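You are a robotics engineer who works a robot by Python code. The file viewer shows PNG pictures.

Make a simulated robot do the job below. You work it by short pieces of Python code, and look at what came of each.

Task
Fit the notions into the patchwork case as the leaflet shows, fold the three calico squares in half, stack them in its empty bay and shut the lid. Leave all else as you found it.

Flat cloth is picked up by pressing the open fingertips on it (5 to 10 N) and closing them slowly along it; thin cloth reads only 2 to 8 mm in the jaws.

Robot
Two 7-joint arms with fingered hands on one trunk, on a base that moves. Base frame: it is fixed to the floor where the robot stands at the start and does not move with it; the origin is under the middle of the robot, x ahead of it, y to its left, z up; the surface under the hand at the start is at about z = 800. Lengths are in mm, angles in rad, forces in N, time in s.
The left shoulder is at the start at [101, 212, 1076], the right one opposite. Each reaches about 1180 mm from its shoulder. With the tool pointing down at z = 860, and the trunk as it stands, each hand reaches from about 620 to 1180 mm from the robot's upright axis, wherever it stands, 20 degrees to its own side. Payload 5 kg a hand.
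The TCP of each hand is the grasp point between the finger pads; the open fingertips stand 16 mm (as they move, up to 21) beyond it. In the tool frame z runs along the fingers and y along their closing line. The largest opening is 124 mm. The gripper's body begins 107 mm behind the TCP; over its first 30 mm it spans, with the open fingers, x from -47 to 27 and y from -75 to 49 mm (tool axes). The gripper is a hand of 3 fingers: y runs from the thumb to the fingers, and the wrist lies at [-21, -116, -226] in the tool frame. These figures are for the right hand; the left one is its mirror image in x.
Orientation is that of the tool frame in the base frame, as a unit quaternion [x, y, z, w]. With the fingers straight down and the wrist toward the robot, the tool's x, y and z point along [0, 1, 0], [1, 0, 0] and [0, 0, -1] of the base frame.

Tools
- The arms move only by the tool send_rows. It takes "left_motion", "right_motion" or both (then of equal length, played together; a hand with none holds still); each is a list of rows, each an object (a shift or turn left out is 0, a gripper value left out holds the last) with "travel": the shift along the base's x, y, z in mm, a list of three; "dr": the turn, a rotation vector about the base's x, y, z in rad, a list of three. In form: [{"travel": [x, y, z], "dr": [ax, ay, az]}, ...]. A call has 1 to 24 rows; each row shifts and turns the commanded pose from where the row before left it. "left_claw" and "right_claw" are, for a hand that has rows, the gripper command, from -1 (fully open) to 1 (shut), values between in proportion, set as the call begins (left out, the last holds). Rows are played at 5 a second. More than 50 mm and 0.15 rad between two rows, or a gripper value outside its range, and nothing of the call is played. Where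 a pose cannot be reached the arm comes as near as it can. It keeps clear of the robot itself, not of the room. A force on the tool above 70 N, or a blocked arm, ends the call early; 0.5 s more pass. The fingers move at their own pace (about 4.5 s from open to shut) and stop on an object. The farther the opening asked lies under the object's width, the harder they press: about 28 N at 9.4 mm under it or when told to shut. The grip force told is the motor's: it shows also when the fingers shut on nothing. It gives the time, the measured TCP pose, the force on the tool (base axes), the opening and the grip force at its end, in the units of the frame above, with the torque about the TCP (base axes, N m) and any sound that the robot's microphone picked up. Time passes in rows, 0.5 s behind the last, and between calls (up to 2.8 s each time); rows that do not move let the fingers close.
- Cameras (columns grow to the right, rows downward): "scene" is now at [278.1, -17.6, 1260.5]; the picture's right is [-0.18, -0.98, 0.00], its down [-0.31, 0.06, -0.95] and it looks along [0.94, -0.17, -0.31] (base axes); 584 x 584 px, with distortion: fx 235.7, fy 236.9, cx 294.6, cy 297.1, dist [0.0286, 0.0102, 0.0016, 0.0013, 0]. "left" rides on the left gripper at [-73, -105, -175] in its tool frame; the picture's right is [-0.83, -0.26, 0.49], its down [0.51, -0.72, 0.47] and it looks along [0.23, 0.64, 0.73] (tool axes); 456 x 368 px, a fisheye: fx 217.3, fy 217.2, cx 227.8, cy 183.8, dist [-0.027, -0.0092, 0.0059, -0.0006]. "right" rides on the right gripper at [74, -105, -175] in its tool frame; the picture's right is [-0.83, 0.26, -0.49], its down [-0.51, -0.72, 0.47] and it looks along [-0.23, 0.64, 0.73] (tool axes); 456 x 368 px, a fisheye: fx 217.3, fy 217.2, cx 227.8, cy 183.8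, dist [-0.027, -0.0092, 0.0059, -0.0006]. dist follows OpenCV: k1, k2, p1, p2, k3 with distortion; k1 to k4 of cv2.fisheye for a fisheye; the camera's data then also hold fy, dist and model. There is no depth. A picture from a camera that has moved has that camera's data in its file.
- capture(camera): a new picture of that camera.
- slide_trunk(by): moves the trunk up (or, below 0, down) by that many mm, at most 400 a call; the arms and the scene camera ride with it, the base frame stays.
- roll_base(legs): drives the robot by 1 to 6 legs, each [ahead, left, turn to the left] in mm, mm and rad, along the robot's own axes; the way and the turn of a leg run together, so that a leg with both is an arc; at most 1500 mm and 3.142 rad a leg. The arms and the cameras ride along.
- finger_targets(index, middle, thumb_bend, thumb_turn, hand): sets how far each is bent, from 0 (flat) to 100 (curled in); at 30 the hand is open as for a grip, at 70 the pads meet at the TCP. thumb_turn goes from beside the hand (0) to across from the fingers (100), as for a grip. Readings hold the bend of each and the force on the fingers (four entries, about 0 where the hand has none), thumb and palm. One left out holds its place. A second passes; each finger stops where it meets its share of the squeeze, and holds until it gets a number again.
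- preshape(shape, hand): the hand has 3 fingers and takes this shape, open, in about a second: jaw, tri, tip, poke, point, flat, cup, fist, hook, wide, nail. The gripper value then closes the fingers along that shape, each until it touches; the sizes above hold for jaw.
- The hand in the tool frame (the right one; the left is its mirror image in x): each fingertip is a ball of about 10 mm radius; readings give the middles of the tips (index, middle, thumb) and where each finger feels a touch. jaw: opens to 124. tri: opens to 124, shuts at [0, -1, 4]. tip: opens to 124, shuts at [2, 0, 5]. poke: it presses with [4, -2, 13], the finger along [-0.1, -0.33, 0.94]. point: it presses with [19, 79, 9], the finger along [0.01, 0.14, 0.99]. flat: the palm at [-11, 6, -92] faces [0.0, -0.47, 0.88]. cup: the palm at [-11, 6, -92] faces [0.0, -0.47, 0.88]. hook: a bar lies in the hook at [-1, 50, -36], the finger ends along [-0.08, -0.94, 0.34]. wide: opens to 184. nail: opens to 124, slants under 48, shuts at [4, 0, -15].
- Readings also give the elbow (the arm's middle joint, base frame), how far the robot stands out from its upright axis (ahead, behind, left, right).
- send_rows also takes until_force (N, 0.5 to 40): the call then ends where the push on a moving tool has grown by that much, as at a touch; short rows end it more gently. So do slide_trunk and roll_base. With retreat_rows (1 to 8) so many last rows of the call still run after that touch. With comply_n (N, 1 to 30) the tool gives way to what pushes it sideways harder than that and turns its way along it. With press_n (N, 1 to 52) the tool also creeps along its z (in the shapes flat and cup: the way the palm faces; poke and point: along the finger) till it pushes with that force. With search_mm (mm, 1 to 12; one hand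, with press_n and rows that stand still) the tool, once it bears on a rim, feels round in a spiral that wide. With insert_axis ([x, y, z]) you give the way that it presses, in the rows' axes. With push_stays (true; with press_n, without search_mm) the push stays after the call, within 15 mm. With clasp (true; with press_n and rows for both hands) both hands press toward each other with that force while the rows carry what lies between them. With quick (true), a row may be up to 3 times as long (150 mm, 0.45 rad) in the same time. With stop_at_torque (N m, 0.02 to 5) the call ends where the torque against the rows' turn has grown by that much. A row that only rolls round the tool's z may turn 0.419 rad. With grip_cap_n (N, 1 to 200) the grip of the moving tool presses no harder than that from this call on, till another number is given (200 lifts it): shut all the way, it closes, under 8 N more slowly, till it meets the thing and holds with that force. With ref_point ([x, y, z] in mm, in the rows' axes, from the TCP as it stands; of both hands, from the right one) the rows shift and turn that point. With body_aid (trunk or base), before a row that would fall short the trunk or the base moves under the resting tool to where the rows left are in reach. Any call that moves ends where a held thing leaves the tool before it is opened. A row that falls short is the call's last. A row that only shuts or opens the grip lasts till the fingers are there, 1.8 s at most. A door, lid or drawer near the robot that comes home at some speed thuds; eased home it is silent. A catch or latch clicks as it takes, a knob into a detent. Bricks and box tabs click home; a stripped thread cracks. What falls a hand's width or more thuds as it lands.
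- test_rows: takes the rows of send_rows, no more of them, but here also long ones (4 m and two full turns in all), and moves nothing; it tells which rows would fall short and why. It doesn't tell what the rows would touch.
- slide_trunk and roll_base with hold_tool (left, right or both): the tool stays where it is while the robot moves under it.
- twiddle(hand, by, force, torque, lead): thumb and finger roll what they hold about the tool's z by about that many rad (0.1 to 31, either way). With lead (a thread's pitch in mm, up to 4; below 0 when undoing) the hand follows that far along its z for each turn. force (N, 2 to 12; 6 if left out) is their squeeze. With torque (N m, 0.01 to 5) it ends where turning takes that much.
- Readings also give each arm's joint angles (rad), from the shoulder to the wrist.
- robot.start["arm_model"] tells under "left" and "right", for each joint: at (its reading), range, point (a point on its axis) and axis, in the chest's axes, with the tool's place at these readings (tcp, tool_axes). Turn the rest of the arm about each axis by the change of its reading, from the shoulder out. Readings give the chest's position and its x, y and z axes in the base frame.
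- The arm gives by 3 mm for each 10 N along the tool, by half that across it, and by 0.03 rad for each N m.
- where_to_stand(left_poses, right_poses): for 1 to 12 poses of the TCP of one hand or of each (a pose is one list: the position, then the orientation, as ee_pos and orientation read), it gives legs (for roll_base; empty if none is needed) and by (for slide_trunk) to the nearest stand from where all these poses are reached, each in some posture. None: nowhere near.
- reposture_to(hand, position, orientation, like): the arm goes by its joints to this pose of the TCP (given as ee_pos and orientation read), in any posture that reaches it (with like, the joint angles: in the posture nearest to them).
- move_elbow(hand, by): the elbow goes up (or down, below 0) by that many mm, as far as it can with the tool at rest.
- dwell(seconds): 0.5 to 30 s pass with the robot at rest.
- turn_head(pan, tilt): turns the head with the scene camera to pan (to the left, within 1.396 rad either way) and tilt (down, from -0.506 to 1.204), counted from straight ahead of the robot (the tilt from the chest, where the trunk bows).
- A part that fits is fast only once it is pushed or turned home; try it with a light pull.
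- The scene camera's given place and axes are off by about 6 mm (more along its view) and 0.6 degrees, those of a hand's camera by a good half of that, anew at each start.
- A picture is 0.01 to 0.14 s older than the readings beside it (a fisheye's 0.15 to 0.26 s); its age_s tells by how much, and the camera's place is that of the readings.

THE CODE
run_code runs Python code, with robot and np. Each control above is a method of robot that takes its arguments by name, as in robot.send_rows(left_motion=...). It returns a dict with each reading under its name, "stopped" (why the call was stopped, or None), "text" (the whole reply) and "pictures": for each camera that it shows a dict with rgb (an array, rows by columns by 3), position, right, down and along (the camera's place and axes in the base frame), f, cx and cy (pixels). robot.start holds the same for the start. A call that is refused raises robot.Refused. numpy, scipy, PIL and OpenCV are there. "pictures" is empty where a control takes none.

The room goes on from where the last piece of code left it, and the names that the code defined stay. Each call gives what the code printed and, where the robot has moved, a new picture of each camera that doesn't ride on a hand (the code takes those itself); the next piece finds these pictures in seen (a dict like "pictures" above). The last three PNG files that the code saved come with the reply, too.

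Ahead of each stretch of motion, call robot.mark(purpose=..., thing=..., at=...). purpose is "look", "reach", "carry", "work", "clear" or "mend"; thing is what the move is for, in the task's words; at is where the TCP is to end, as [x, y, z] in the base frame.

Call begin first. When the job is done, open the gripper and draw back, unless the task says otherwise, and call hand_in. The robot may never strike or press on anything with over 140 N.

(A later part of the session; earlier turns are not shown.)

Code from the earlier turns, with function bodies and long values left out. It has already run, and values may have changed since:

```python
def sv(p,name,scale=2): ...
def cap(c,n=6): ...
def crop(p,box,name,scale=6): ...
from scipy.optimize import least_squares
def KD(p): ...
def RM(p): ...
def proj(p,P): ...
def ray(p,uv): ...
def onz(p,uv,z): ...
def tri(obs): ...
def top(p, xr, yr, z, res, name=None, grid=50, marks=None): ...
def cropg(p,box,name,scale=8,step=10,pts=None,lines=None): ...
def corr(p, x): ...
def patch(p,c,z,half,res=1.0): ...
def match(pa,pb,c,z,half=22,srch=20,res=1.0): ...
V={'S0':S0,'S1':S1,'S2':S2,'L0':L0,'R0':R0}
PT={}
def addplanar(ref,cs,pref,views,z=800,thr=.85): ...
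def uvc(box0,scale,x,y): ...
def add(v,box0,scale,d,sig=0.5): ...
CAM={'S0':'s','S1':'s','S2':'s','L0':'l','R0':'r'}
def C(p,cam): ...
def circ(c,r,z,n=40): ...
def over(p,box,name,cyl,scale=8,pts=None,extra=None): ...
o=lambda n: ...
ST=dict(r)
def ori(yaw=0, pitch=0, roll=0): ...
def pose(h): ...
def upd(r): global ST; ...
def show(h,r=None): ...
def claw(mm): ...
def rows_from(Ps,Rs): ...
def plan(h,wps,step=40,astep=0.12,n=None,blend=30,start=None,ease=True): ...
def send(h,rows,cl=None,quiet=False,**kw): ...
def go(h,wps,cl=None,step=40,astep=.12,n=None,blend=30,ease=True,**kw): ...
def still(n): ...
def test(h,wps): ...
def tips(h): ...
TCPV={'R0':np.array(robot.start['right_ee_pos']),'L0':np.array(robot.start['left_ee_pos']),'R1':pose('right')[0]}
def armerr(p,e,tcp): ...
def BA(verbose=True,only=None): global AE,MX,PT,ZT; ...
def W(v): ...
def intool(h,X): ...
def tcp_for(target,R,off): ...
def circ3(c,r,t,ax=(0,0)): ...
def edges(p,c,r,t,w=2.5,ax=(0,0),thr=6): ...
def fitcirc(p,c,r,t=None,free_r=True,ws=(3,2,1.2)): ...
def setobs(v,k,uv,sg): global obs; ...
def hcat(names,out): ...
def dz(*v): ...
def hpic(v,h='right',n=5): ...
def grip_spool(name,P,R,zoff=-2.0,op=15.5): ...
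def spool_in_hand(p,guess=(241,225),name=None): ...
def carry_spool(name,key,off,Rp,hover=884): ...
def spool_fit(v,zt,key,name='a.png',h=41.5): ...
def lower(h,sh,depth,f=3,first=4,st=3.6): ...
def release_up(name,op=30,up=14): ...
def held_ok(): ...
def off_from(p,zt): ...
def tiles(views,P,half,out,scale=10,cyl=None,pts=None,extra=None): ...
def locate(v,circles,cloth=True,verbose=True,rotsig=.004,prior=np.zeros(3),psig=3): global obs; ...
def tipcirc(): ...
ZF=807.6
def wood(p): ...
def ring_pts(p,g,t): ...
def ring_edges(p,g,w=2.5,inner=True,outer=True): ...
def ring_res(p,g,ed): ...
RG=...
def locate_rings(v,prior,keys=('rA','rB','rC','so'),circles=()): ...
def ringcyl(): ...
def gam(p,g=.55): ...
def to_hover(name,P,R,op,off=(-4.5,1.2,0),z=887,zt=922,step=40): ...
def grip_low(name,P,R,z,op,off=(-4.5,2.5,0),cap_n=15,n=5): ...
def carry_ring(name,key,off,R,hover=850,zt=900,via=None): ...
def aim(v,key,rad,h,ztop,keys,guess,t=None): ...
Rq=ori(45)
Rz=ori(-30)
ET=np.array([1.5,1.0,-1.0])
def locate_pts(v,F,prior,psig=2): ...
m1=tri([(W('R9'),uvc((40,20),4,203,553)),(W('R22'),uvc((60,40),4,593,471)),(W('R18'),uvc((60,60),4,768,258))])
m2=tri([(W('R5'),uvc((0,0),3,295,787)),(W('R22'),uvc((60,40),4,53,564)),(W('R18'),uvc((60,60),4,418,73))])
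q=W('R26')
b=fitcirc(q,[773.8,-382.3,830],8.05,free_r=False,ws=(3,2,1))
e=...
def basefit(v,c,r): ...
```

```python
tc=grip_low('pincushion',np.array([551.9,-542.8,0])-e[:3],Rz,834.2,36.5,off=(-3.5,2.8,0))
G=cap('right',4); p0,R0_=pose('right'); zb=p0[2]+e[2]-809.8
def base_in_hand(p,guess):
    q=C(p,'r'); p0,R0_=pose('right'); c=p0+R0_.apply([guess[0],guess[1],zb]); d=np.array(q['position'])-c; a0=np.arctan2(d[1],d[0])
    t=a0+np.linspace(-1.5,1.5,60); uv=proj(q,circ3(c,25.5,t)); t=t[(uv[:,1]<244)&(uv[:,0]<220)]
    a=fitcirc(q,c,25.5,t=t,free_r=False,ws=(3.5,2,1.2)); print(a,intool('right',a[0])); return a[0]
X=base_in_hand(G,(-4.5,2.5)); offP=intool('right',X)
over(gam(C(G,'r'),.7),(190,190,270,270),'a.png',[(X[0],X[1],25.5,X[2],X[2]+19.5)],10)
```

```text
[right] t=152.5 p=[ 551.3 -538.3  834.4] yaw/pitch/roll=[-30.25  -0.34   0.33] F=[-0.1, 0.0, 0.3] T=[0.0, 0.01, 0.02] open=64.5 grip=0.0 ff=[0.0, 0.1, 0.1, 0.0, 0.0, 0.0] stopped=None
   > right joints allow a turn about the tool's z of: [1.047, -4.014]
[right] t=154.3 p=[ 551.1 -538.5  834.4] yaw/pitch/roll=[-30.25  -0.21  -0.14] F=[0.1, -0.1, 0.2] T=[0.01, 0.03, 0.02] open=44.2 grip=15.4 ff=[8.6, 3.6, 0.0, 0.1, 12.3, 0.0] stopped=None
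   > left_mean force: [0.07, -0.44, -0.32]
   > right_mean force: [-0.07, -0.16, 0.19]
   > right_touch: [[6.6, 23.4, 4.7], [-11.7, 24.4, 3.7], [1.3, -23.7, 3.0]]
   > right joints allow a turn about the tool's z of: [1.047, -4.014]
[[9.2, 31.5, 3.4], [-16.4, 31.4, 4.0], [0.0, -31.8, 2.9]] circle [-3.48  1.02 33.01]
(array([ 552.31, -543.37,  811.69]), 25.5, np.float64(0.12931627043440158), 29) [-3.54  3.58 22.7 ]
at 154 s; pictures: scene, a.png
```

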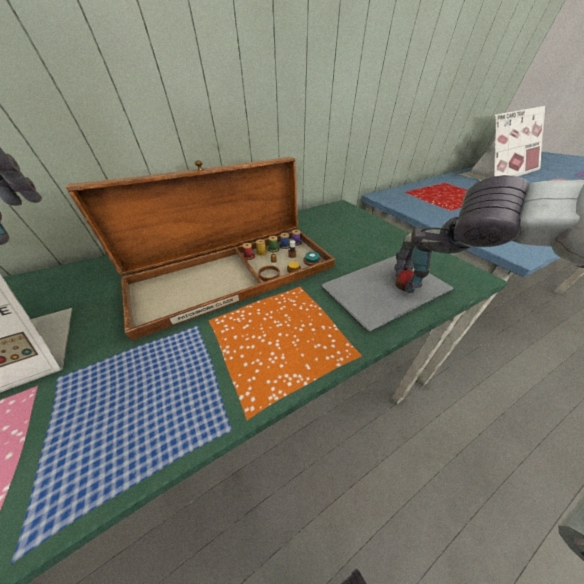

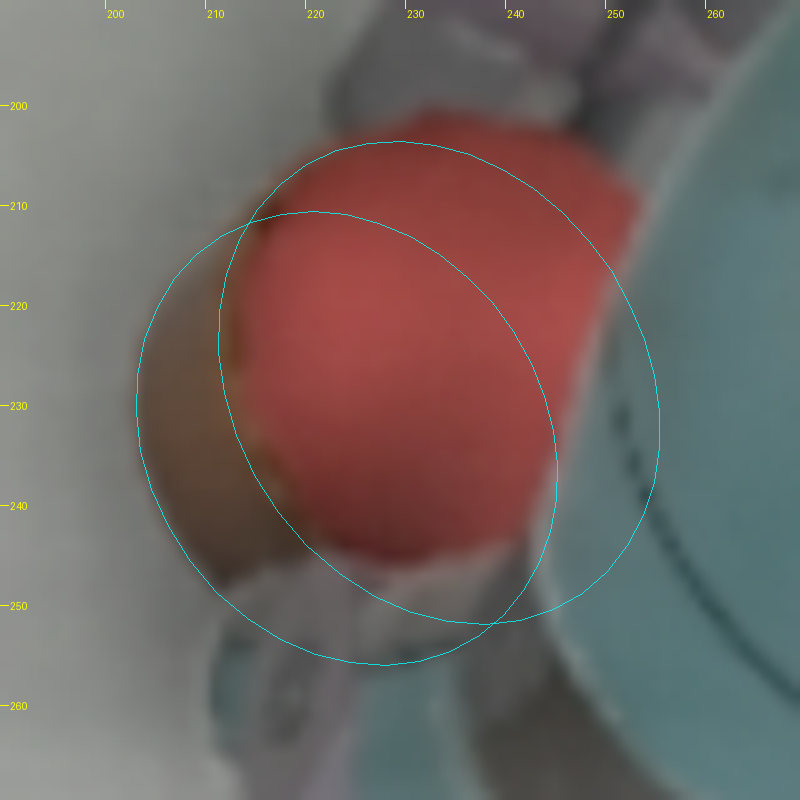

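```python
EC=np.array([-1.2,1.5,-2.5])
carry_ring('pincushion','rA',offP,Rz,hover=862,zt=900)
hpic('R27'); e=locate_rings('R27',EC,keys=('rA',))
X=base_in_hand(V['R27'],offP)+e[:3]; sh=RG['rA'][:2]-X[:2]; print(X,sh)
over(gam(W('R27'),.75),(140,150,330,350),'a.png',ringcyl()+[(X[0],X[1],25.5,X[2],X[2]+19.5)],6)
```

```text
[right] t=158.0 p=[ 774.5 -233.4  861.9] yaw/pitch/roll=[-30.     0.06   0.1 ] F=[-0.1, -0.1, -0.3] T=[0.02, -0.01, 0.03] open=44.2 grip=14.9 ff=[8.6, 3.7, 0.0, 0.0, 12.3, 0.0] stopped=None
   > left_mean force: [0.04, 0.07, 0.06]
   > right_mean force: [0.19, -0.07, -0.35]
   > right_touch: [[7.3, 24.1, 6.0], [-12.2, 25.0, 3.8], [1.1, -23.8, 3.1]]
   > right joints allow a turn about the tool's z of: [1.571, -4.189]
[424.9, -552.0, 980.9]
[[9.2, 31.5, 3.4], [-16.4, 31.4, 4.0], [0.0, -31.8, 2.9]] circle [-3.48  1.02 33.01]
R27 arm err [-0.7627  3.5691 -2.9471  0.0008 -0.0002  0.    ] {'rA': 24} 0.33
(array([ 777.07, -237.81,  839.19]), 25.5, np.float64(0.17776696101301737), 25) [-2.58  4.41 22.71]
[ 776.3  -234.24  836.24] [-2.23 -2.24]
at 158 s; pictures: scene, a.png
```

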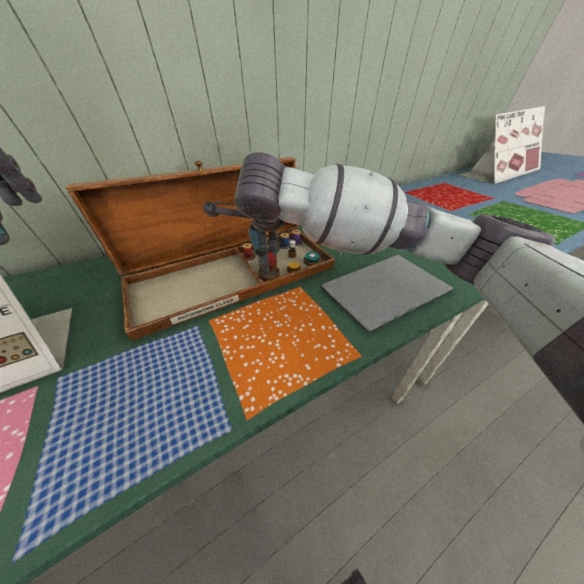

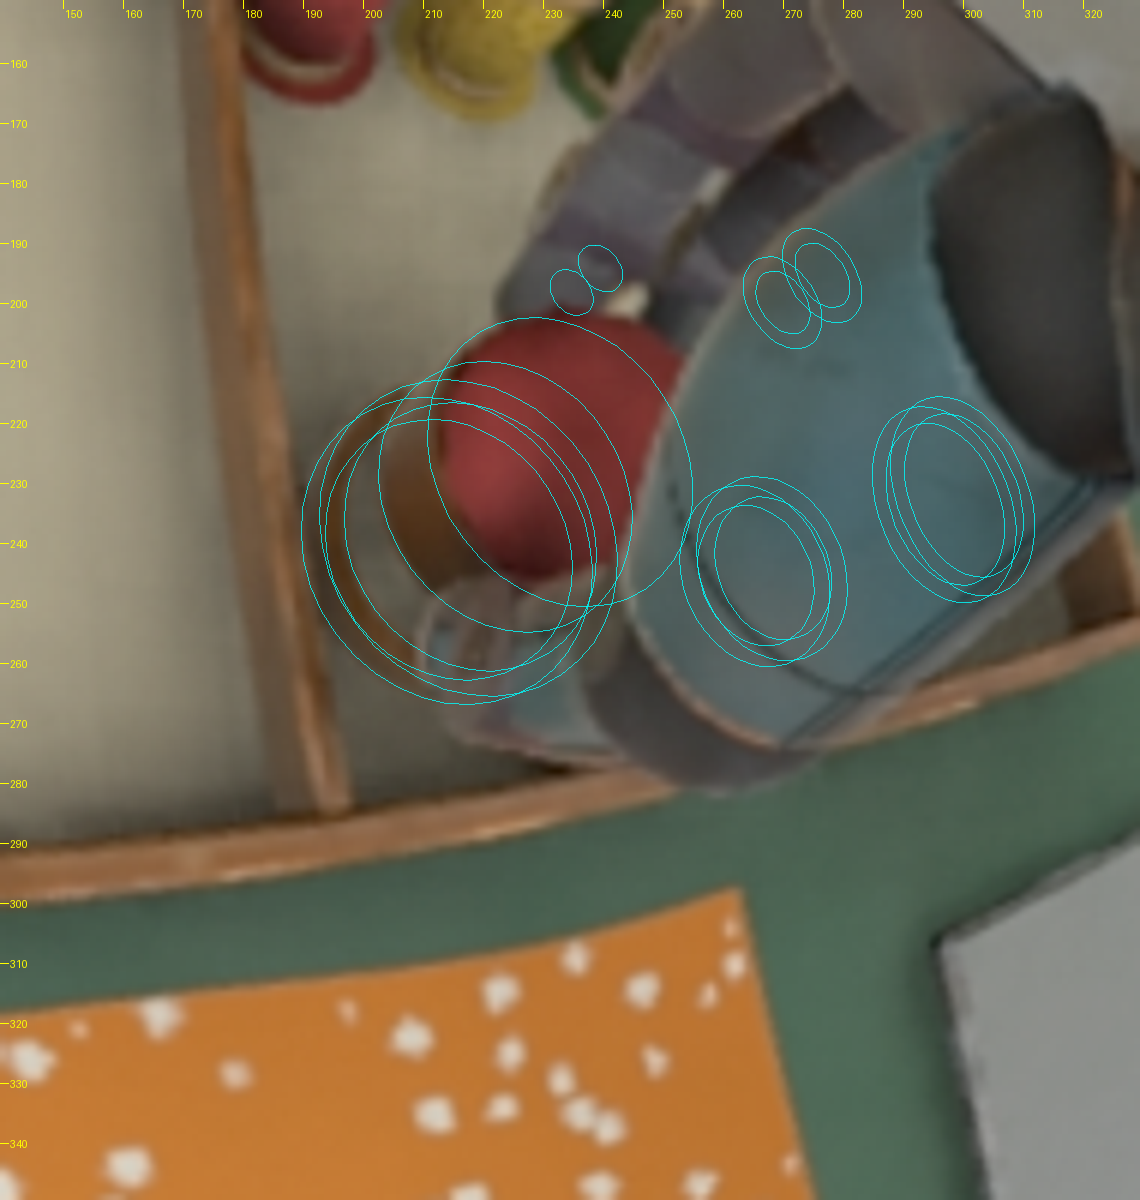

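```python
v='R27'; q=C(V[v],'r'); F=[]
for n in PT:
    if n.startswith('c_or'):
        m=match(W('S2'),q,PT[n],PT[n][2],half=18,srch=10)
        if m and m[0]>.9: F.append((PT[n],m[1]))
for k in('dR','dY'):
    uv=proj(W(v),circ3(PT[k],19.25,np.linspace(0,2*np.pi,60,endpoint=False))); t=np.linspace(0,2*np.pi,60,endpoint=False)[uv[:,1]>uv[:,1].mean()]
    a=fitcirc(W(v),PT[k],19.25,t=t,free_r=False); F.append((PT[k],proj(W(v),a[0]))); print(a)
X=np.array([f[0] for f in F]); U=np.array([f[1] for f in F]); ED=ring_edges(W(v),RG['rA'],2.5); pa=np.array([3,3,3,.004,.004,.004])
s=least_squares(lambda e:np.concatenate([((proj(armerr(q,e,TCPV[v]),X)-U)/.5).ravel(),ring_res(armerr(q,e,TCPV[v]),RG['rA'],ED)/.6,(e-np.r_[EC,0,0,0])/pa]),AE[v],loss='soft_l1',x_scale=pa)
AE[v]=e=s.x; print(e,len(F))
p0,R0_=pose('right'); X=p0+e[:3]+R0_.apply([-3.3,3.7,zb]); sh=RG['rA'][:2]-X[:2]; print(X,sh)
if np.abs(sh).max()<4:
    r=lower('right',sh,30,f=3,st=3.2); tc=tipcirc()
    hpic('R28'); AE['R28']=e
    over(gam(W('R28'),.7),(185,190,265,290),'a.png',[(RG['rA'][0],RG['rA'][1],rr,817.2,817.2) for rr in(27,31.5)],10)
```

```text
(array([ 893.23, -218.68,  807.39]), 19.25, np.float64(0.10292907490465286), 26)
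(array([ 893.76, -261.86,  807.66]), 19.25, np.float64(0.1522531838473829), 29)
[ 0.02  2.82 -4.62 -0.    0.    0.01] 8
[ 776.11 -235.26  834.57] [-2.04 -1.22]
[right] t=160.6 p=[ 772.5 -235.1  841.1] yaw/pitch/roll=[-30.     0.21   0.14] F=[0.4, 0.0, 0.6] T=[-0.03, 0.0, 0.01] open=43.9 grip=14.9 ff=[8.6, 4.7, 0.0, 0.1, 12.5, 0.0] stopped=stopped in row 10 (right hand): the force on the tool changed by as much as was asked; the commanded pose now lies on the row's line, as far along as the tool got
   > right_touch: [[6.9, 23.7, 5.2], [-12.2, 24.8, 6.1], [1.0, -24.0, 3.0]]
   > right joints allow a turn about the tool's z of: [1.571, -4.189]
   > stopped in row 10 (right hand): the force on the tool changed by as much as was asked; the commanded pose now lies on the row's line, as far along as the tool got
[[9.2, 31.5, 3.4], [-16.4, 31.4, 4.0], [0.0, -31.8, 2.9]] circle [-3.48  1.02 33.01]
at 161 s; pictures: scene, a.png
```

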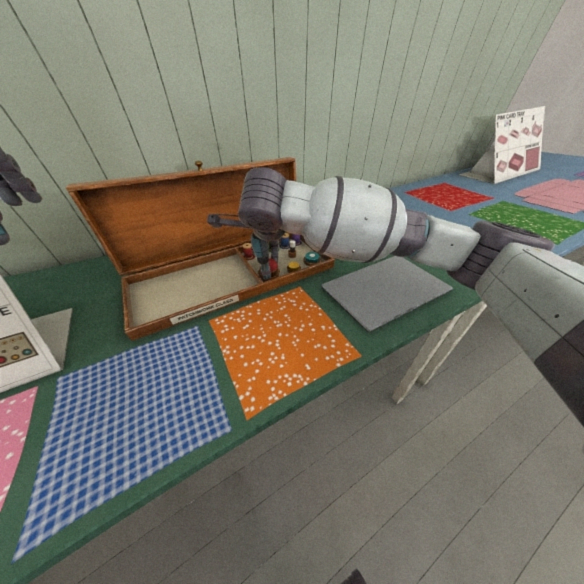

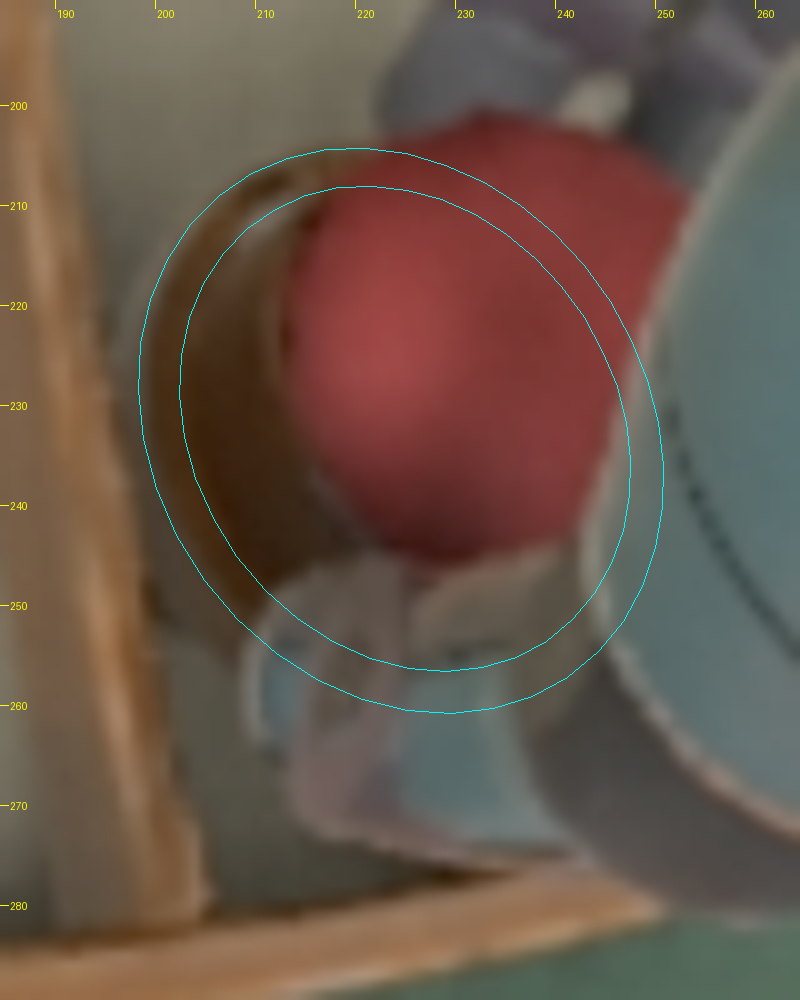

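```python
robot.mark(purpose="clear", thing="pincushion", at=[773,-235.4,842])
r=send('right',[{'travel':[0.5,-0.2,0.2],'dr':[0,0,0]}]+still(3),cl=claw(51))
hpic('R29'); AE['R29']=e
over(gam(W('R29'),.7),(185,190,265,290),'a.png',[(RG['rA'][0],RG['rA'][1],25.5,ZF+19.5,ZF+19.5)],10)
top(W('S2'),(380,960),(-330,300),799.5,.6,'b.png')
top(W('S1'),(380,960),(-50,620),799.5,.6,'c.png')
```

```text
[right] t=162.1 p=[ 772.5 -235.1  840.8] yaw/pitch/roll=[-30.     0.06   0.1 ] F=[0.0, -0.1, 0.1] T=[0.01, 0.01, 0.02] open=50.7 grip=0.0 ff=[0.1, 0.0, 0.0, 0.0, 0.0, 0.0] stopped=None
   > left_mean force: [-0.35, -0.21, 0.29]
   > right_mean force: [0.05, -0.03, 0.11]
   > right joints allow a turn about the tool's z of: [1.571, -4.189]
at 162 s; pictures: scene, a.png, b.png, c.png
```

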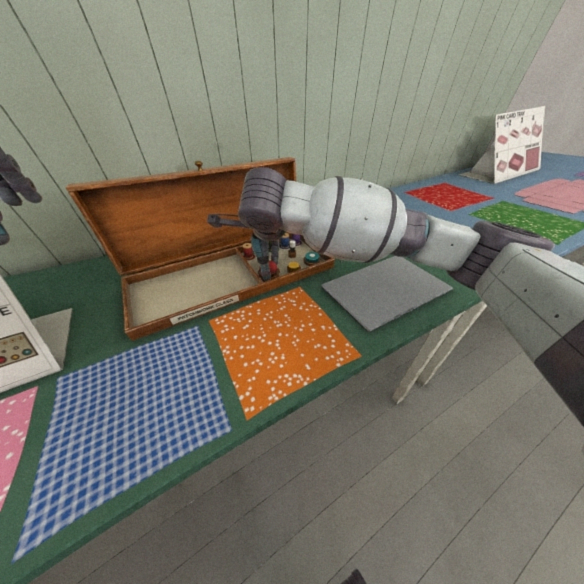

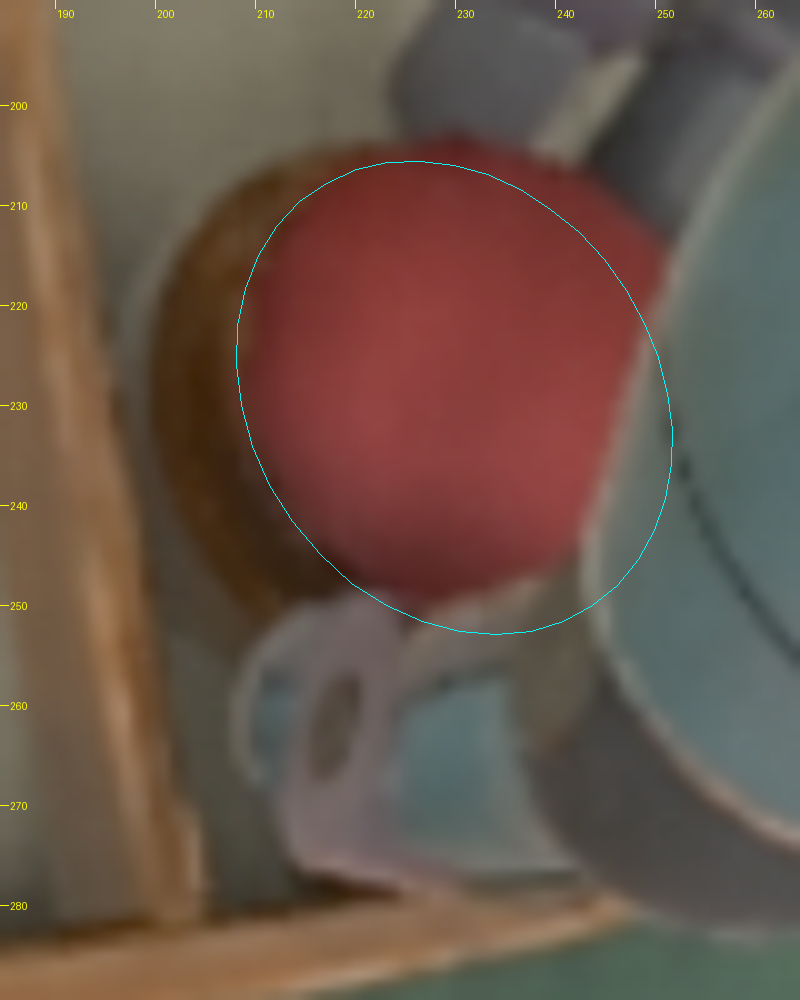

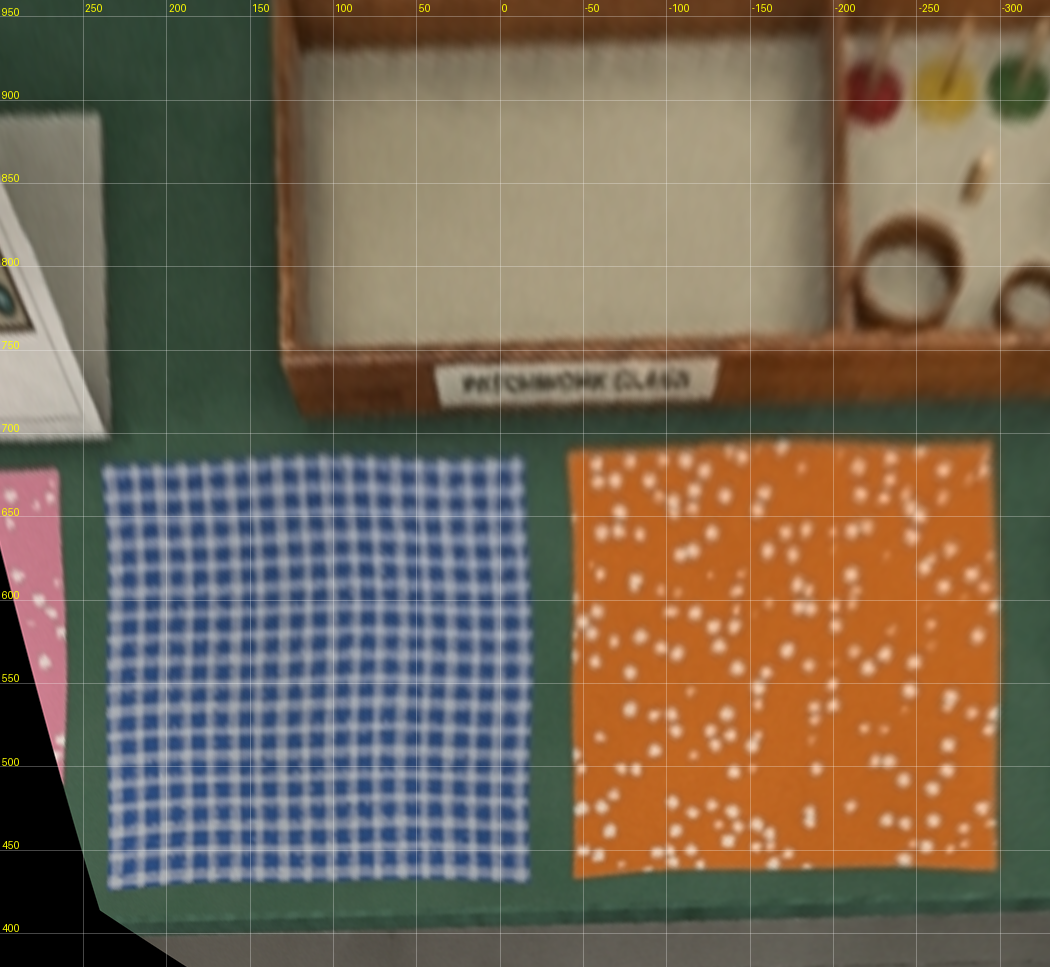

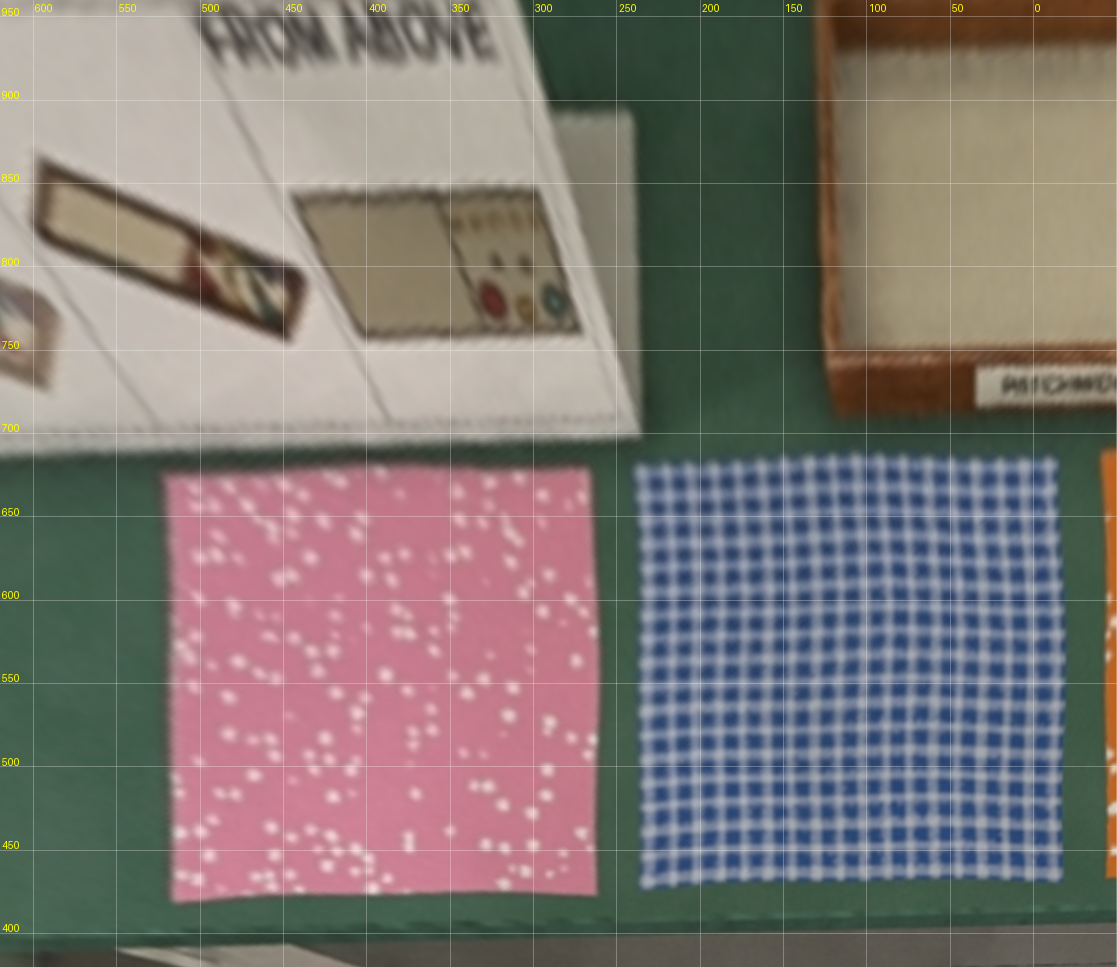

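```python
CL={'orange':dict(nl=(433,-44),nr=(438,-297),fl=(689,-41),fr=(695,-295)),
    'blue':dict(nl=(427,236),nr=(431,-17),fl=(681,238),fr=(685,-14)),
    'pink':dict(nl=(419,517),nr=(423,262),fl=(676,523),fr=(680,266))}
def pq(p,R): return [float(v) for v in p]+[float(v) for v in R.as_quat()]
YW=10
def poses_for(names,bay=True):
    Lp=[];Rp_=[]
    for nme in names:
        c=np.mean(list(CL[nme].values()),0)
        for z in(815,990):
            Lp.append(pq((c[0],c[1]+95,z),ori(-YW))); Rp_.append(pq((c[0],c[1]-95,z),ori(YW)))
    if bay:
        for x,z in((750,990),(875,830)):
            Lp.append(pq((x,-38+95,z),ori(-YW))); Rp_.append(pq((x,-38-95,z),ori(YW)))
    return Lp,Rp_
for names,bay in((['orange'],True),(['orange','blue'],True),(['blue'],True),(['pink'],True),(['pink'],False),(['orange','blue','pink'],True)):
    Lp,Rp_=poses_for(names,bay); r=robot.where_to_stand(left_poses=Lp,right_poses=Rp_); print(names,bay,r['text'])
print(ST['robot x, y, heading'],ST['stands out'],ST['trunk travel left (down, up)'])
```

```text
['orange'] True legs: []
by: 0.0
['orange', 'blue'] True legs: []
by: 100.0
['blue'] True legs: []
by: 100.0
['pink'] True legs: []
by: 0.0
['pink'] False legs: []
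by: 0.0
['orange', 'blue', 'pink'] True legs: []
by: 100.0
[-4.1, -2.4, 0.001] [840.0, 300.0, 620.0, 640.0] [-265.0, 299.0]
at 162 s; pictures: scene
```

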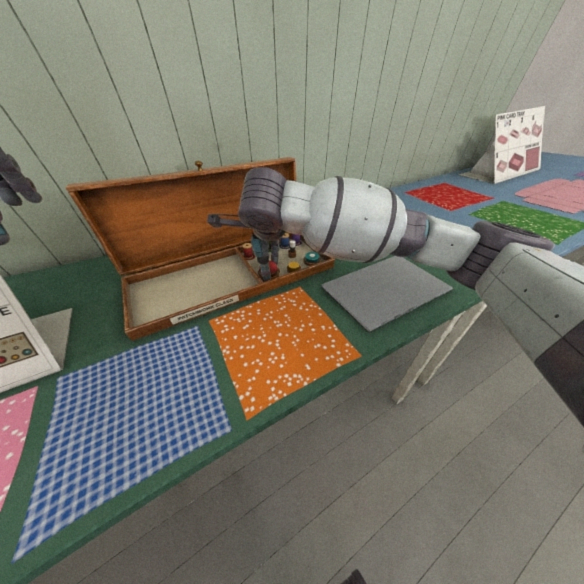

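```python
def test2(Lw,Rw_):
    a={}
    for h,w in(('left',Lw),('right',Rw_)):
        p,R=pose(h); a[h+'_motion']=rows_from([p]+[np.array(x[0],float) for x in w],[R]+[x[1] for x in w])
    r=robot.test_rows(**a); print('\n'.join(l for l in r['text'].split('\n') if 'fingertips' not in l)); return r
def seq(name,dx=0,dy=0,hw=95,yw=10,dzz=0):
    c=np.mean(list(CL[name].values()),0)
    pts=[(c[0],c[1],900),(c[0],c[1],815),(c[0],c[1],990),(750,-38,990),(750,-38,950),(875,-38,832),(875,-38,900)]
    return [((x-dx,y+hw-dy,z-dzz),ori(-yw)) for x,y,z in pts],[((x-dx,y-hw-dy,z-dzz),ori(yw)) for x,y,z in pts]
for nme in CL:
    for dx,dy in((0,0),(-120,0),(-120,150)):
        print(nme,dx,dy); Lw,Rw_=seq(nme,dx,dy)
        test2([((700,142,1000),ori(0))]+Lw,[((772,-235,920),ori(-30))]+Rw_)
```

```text
orange 0 0
every row is in reach
orange -120 0
every row is in reach
orange -120 150
every row is in reach
blue 0 0
left hand would fall short: row 2, 3, 4 (row 2: joint 4 at its end (1 is at the shoulder); short by 6.0 mm and 0.0 rad; another posture of the arm reaches the last pose; with body_aid the robot looks for a place from which the rows are in reach)
blue -120 0
every row is in reach
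blue -120 150
every row is in reach
pink 0 0
every row is in reach
pink -120 0
every row is in reach
pink -120 150
every row is in reach
at 162 s; pictures: scene
```

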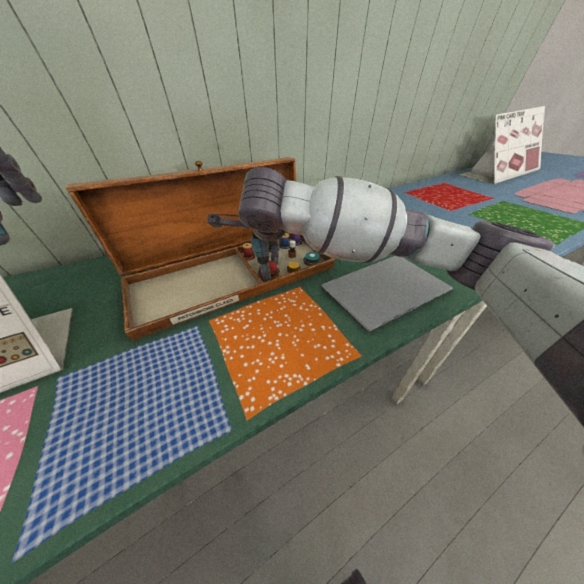

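```python
robot.mark(purpose="clear", thing="pincushion", at=[772,-235,960])
send('right',dz(4,10,12),quiet=True)
r=upd(robot.slide_trunk(by=100)); show('right',r); show('left')
print(ST['chest position'],ST['chest axes'],ST['right_elbow'],ST['left_elbow'])
robot.mark(purpose="look", thing="orange calico square", at=ST['right_ee_pos'])
upd(robot.turn_head(pan=-0.15,tilt=0.85))
S4=cap('scene',8); V['S4']=S4; CAM['S4']='s'; print(S4['position'],S4['along'])
sv(S4,'a.png')
hpic('R30'); cropg(V['R30'],(100,60,400,368),'b.png',4)
for nme in CL:
    print(nme); Lw,Rw_=seq(nme); test2(Lw,Rw_)
```

```text
[right] t=164.9 p=[ 773.2 -234.8  966.2] yaw/pitch/roll=[-30.     0.06   0.1 ] F=[0.0, -0.2, -0.2] T=[0.02, -0.01, 0.03] open=50.7 grip=0.0 ff=[0.0, 0.1, 0.0, 0.0, 0.0, 0.1] stopped=None
[left] t=164.9 p=[ 730.2  141.9 1179.2] yaw/pitch/roll=[-0.16 -0.08 -0.08] F=[-0.1, 0.4, 0.0] T=[-0.07, -0.01, -0.02] open=123.8 grip=0.0 ff=[0.0, 0.1, 0.0, 0.1, 0.1, 0.1] stopped=None
[67.7, 0.2, 1182.0] [[0.8499, 0.0, -0.527], [0.0, 1.0, -0.0001], [0.527, 0.0001, 0.8499]] [418.0, -470.1, 943.9] [484.0, 469.9, 1113.1]
[ 236.9  -12.3 1312.6] [ 0.65 -0.1  -0.75]
orange
every row is in reach
blue
every row is in reach
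pink
every row is in reach
at 166 s; pictures: scene, a.png, b.png
```

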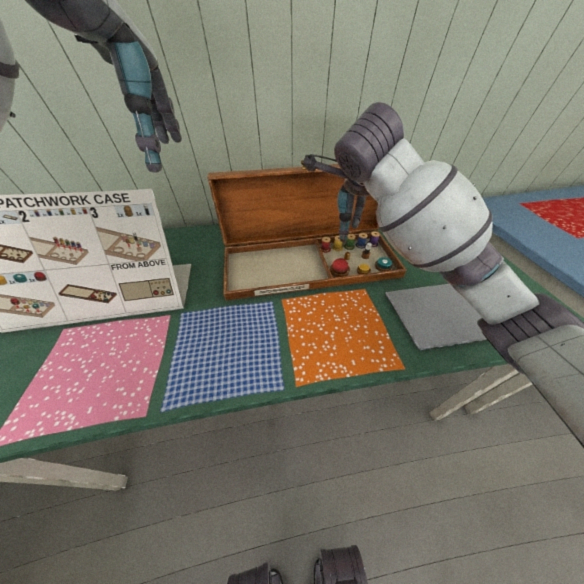

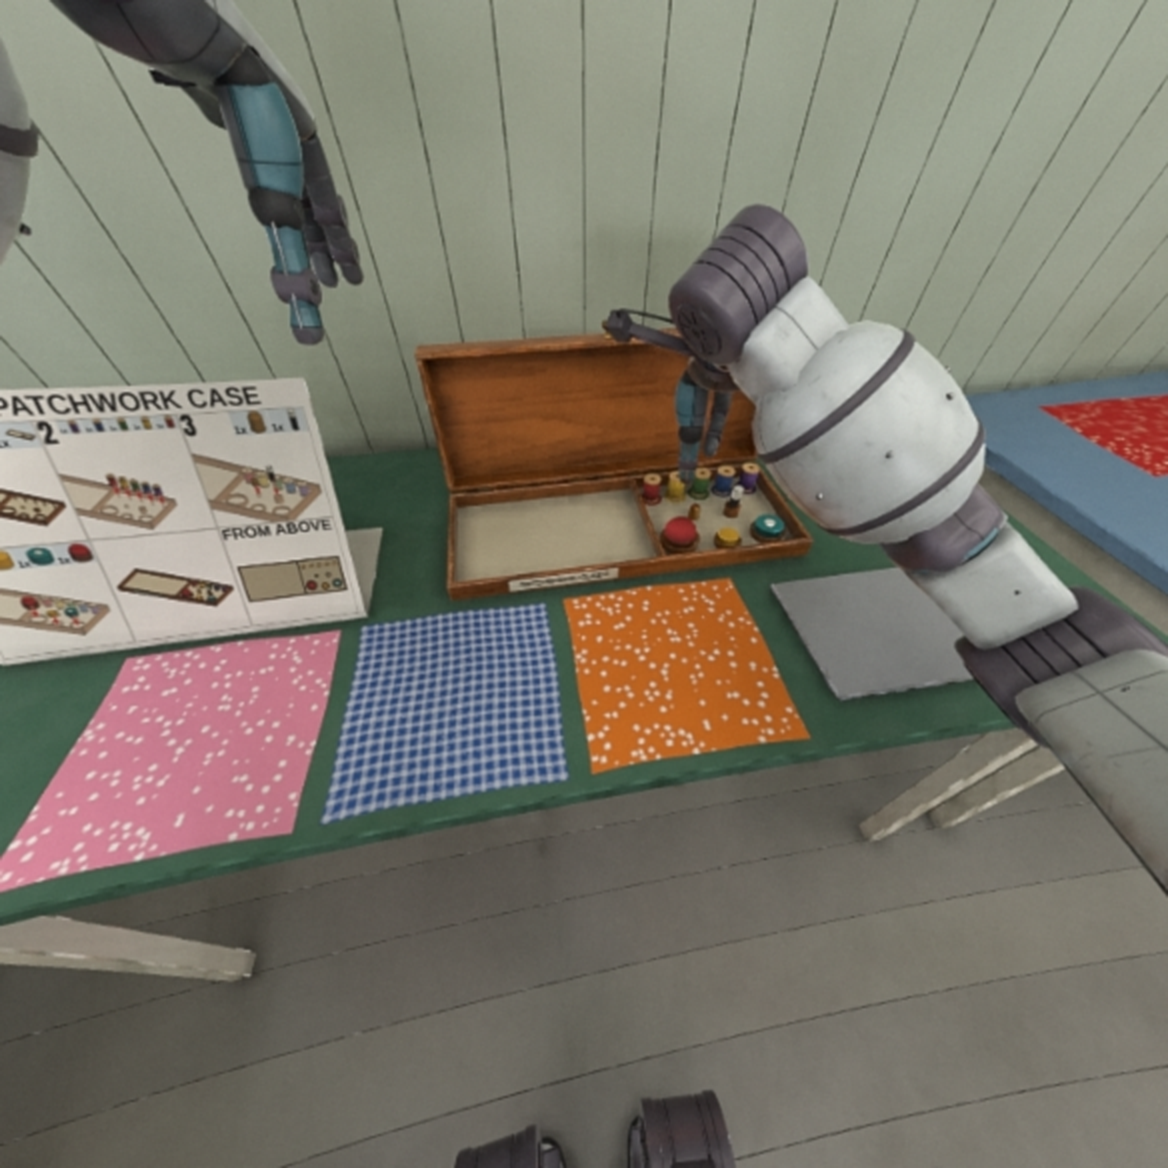

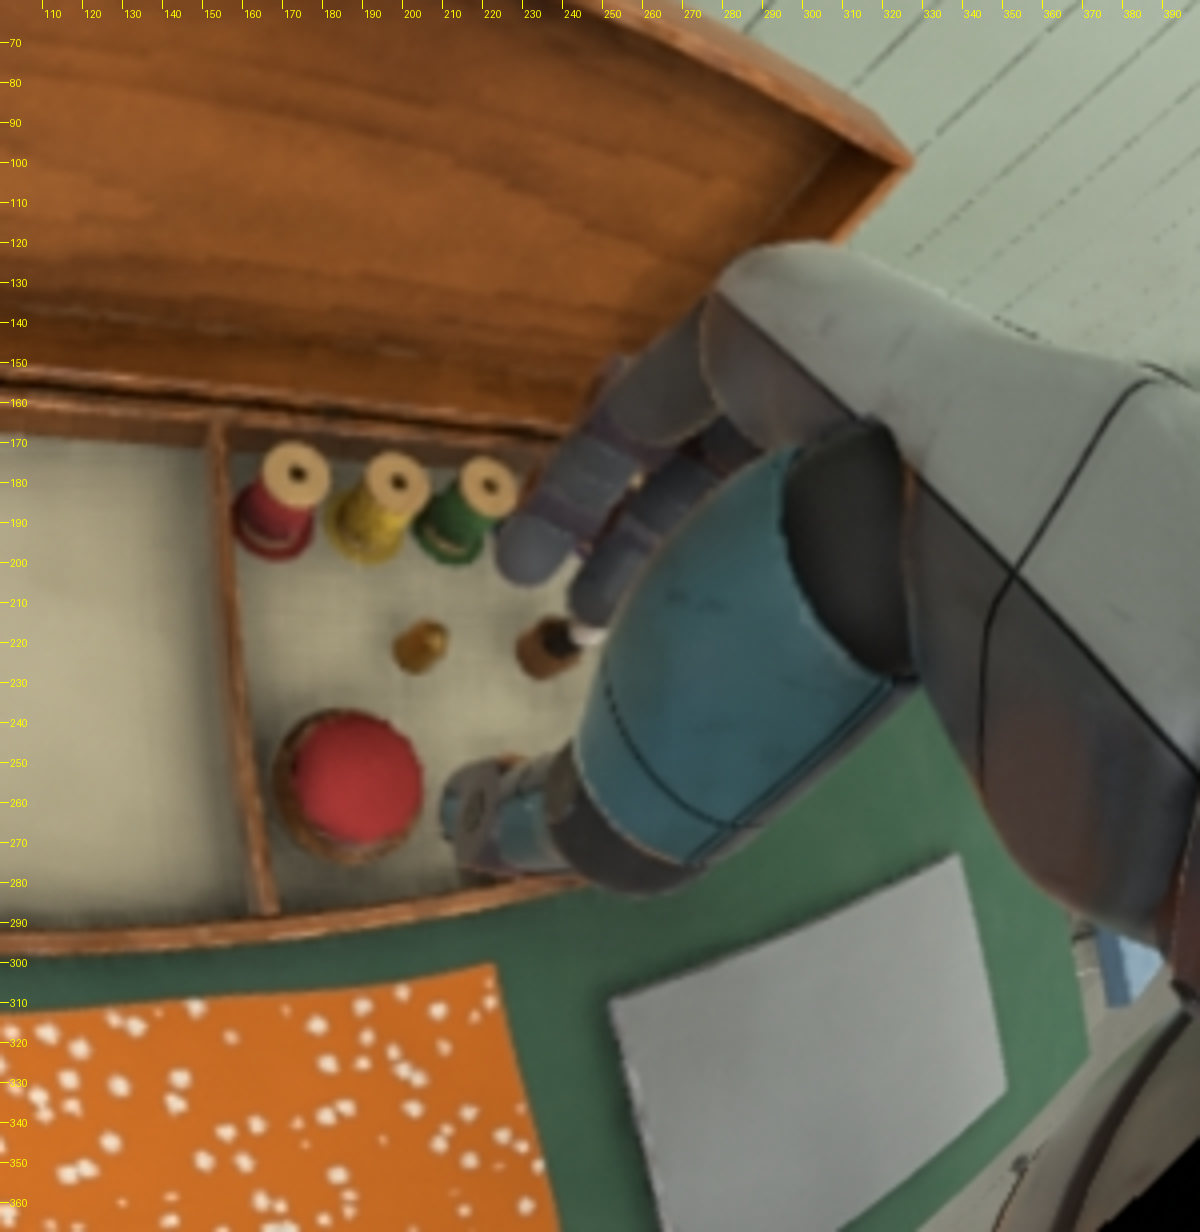

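```python
def go2(Lw,Rw_,clL=None,clR=None,step=38,astep=.12,blend=30,tail=0,n=None,quiet=False,ease=True,**kw):
    if n is None: n=max(len(plan('left',Lw,step,astep,None,blend,ease=ease)),len(plan('right',Rw_,step,astep,None,blend,ease=ease)))
    a=plan('left',Lw,step,astep,n,blend,ease=ease)+still(tail); b=plan('right',Rw_,step,astep,n,blend,ease=ease)+still(tail)
    return send2(a,b,clL,clR,quiet,**kw)
def send2(a,b,clL=None,clR=None,quiet=False,**kw):
    for i in range(0,len(a),24):
        k=dict(left_motion=a[i:i+24],right_motion=b[i:i+24])
        if clL is not None: k['left_claw']=clL
        if clR is not None: k['right_claw']=clR
        r=upd(robot.send_rows(**k,**kw))
        if r['stopped']: break
    if not quiet: show('left'); show('right',r); print('elbows',ST['left_elbow'],ST['right_elbow'])
    return r
YW=8; HW=95
def pinch_pts(name):
    c={k:np.array(v,float) for k,v in CL[name].items()}
    ml=(c['nl']+c['fl'])/2; mr=(c['nr']+c['fr'])/2; m=(ml+mr)/2; u=(ml-mr)/np.linalg.norm(ml-mr)
    return m+u*HW,m-u*HW
PL,PR=pinch_pts('orange'); print(PL,PR)
RL,RR=ori(-YW),ori(YW)
robot.mark(purpose="reach", thing="orange calico square", at=[PR[0],PR[1],817])
go2([((PL[0]+10,PL[1]+15,930),RL),((PL[0],PL[1],852),RL)],[((PR[0]+15,PR[1],920),RR),((PR[0],PR[1],852),RR)],claw(50),claw(50),blend=50,tail=2)
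hpic('L31','left'); hpic('R31')
print(ST['left_fingertips'],ST['right_fingertips'],ST['left_joint angles'],ST['right_joint angles'])
cropg(V['L31'],(0,0,456,368),'a.png',2,pts=proj(C(V['L31'],'l'),tips('left')))
cropg(V['R31'],(0,0,456,368),'b.png',2,pts=proj(C(V['R31'],'r'),tips('right')))
```

```text
[561.69 -74.27] [ 565.81 -264.23]
[left] t=169.4 p=[562.3 -74.3 851.8] yaw/pitch/roll=[-8.11  0.16  0.01] F=[-0.1, 0.3, -0.1] T=[-0.07, -0.03, -0.02] open=50.2 grip=0.0 ff=[0.0, 0.0, 0.0, 0.0, 0.1, 0.1] stopped=None
[right] t=169.4 p=[ 565.6 -264.8  851.5] yaw/pitch/roll=[ 8.03 -0.01 -0.16] F=[0.1, 0.1, 0.4] T=[-0.03, 0.05, 0.01] open=50.7 grip=0.1 ff=[0.0, 0.0, 0.0, 0.0, 0.0, 0.0] stopped=None
   > left_mean force: [-0.07, 0.13, -0.24]
   > right_mean force: [0.09, 0.02, 0.22]
   > left joints allow a turn about the tool's z of: [4.538, -1.222]
   > right joints allow a turn about the tool's z of: [0.698, -4.014]
elbows [490.9, 397.0, 998.0] [183.1, -633.0, 963.1]
[[-8.5, 35.0, 4.8], [15.7, 35.4, 4.8], [-0.5, -36.1, 4.5]] [[9.5, 34.5, 5.1], [-16.4, 35.4, 4.2], [0.5, -36.0, 2.8]] [1.71, 0.471, -1.414, 2.276, 0.6, -1.752, 1.471] [0.853, 1.103, -0.398, 2.424, 0.756, -1.408, 0.792]
at 169 s; pictures: scene, a.png, b.png
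```

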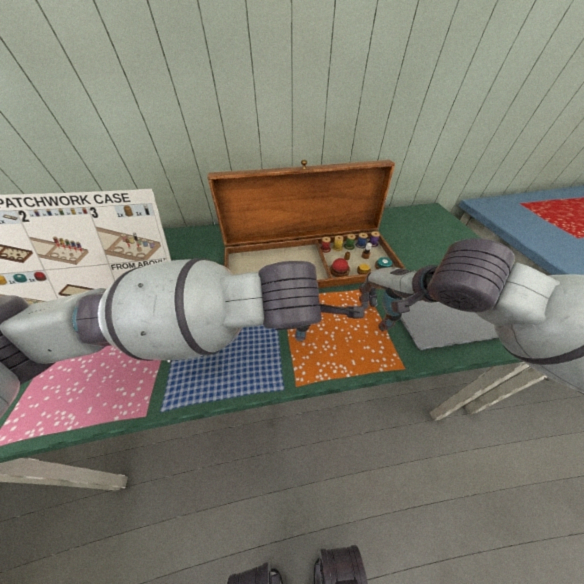

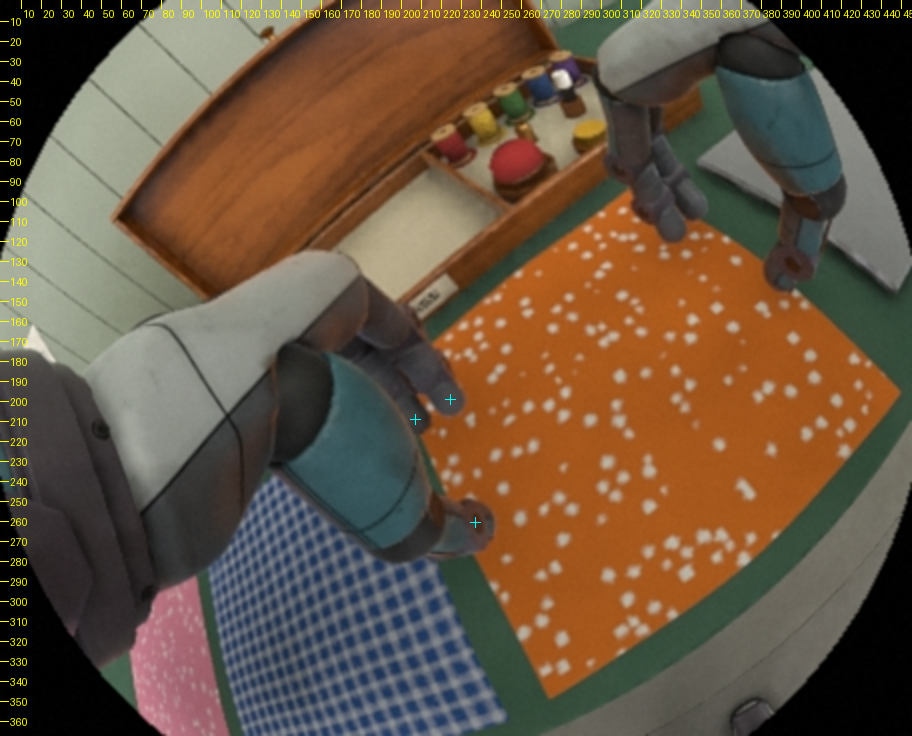

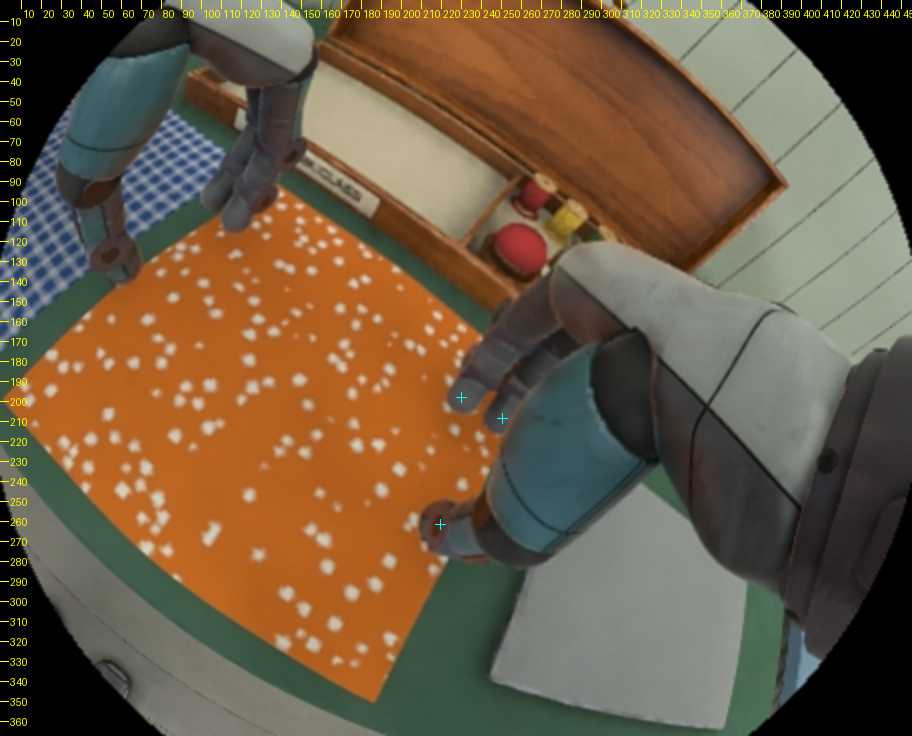

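```python
robot.mark(purpose="reach", thing="orange calico square", at=ST['right_ee_pos'])
r=upd(robot.move_elbow(hand='right',by=110)); show('right'); print(ST['right_elbow'],ST['right_joint angles'])
hpic('R31')
eL=locate('L31',[]); eR=locate('R31',[])
lf=tri([(W('S1'),uvc((190,195),8,1189,193)),(W('R14'),uvc((0,0),3,1052,101))]); print('leaflet top right',lf)
top(W('R31'),(400,720),(-330,0),799.5,.5,'a.png',marks=[PL,PR])
```

```text
[right] t=171.2 p=[ 565.9 -265.1  851.6] yaw/pitch/roll=[ 8.11  0.14 -0.33] F=[0.0, -0.1, 0.1] T=[0.0, 0.01, 0.01] open=50.7 grip=0.1 ff=[0.0, 0.0, 0.0, 0.1, 0.0, 0.0] stopped=None
[202.9, -666.0, 1074.1] [1.297, 1.309, -0.939, 2.424, 0.777, -1.218, 0.993]
L31 arm err [ 0.7193 -0.0446 -0.8238  0.0007  0.0031 -0.0004] 26
{}
R31 arm err [-2.6282  2.1006 -2.461   0.0002  0.0035  0.0037] 24
{}
leaflet top right (array([ 848.2 ,  238.87, 1065.65]), [array([ 0.3, -0.6]), array([-0.4,  0.1])])
at 171 s; pictures: scene, a.png
```

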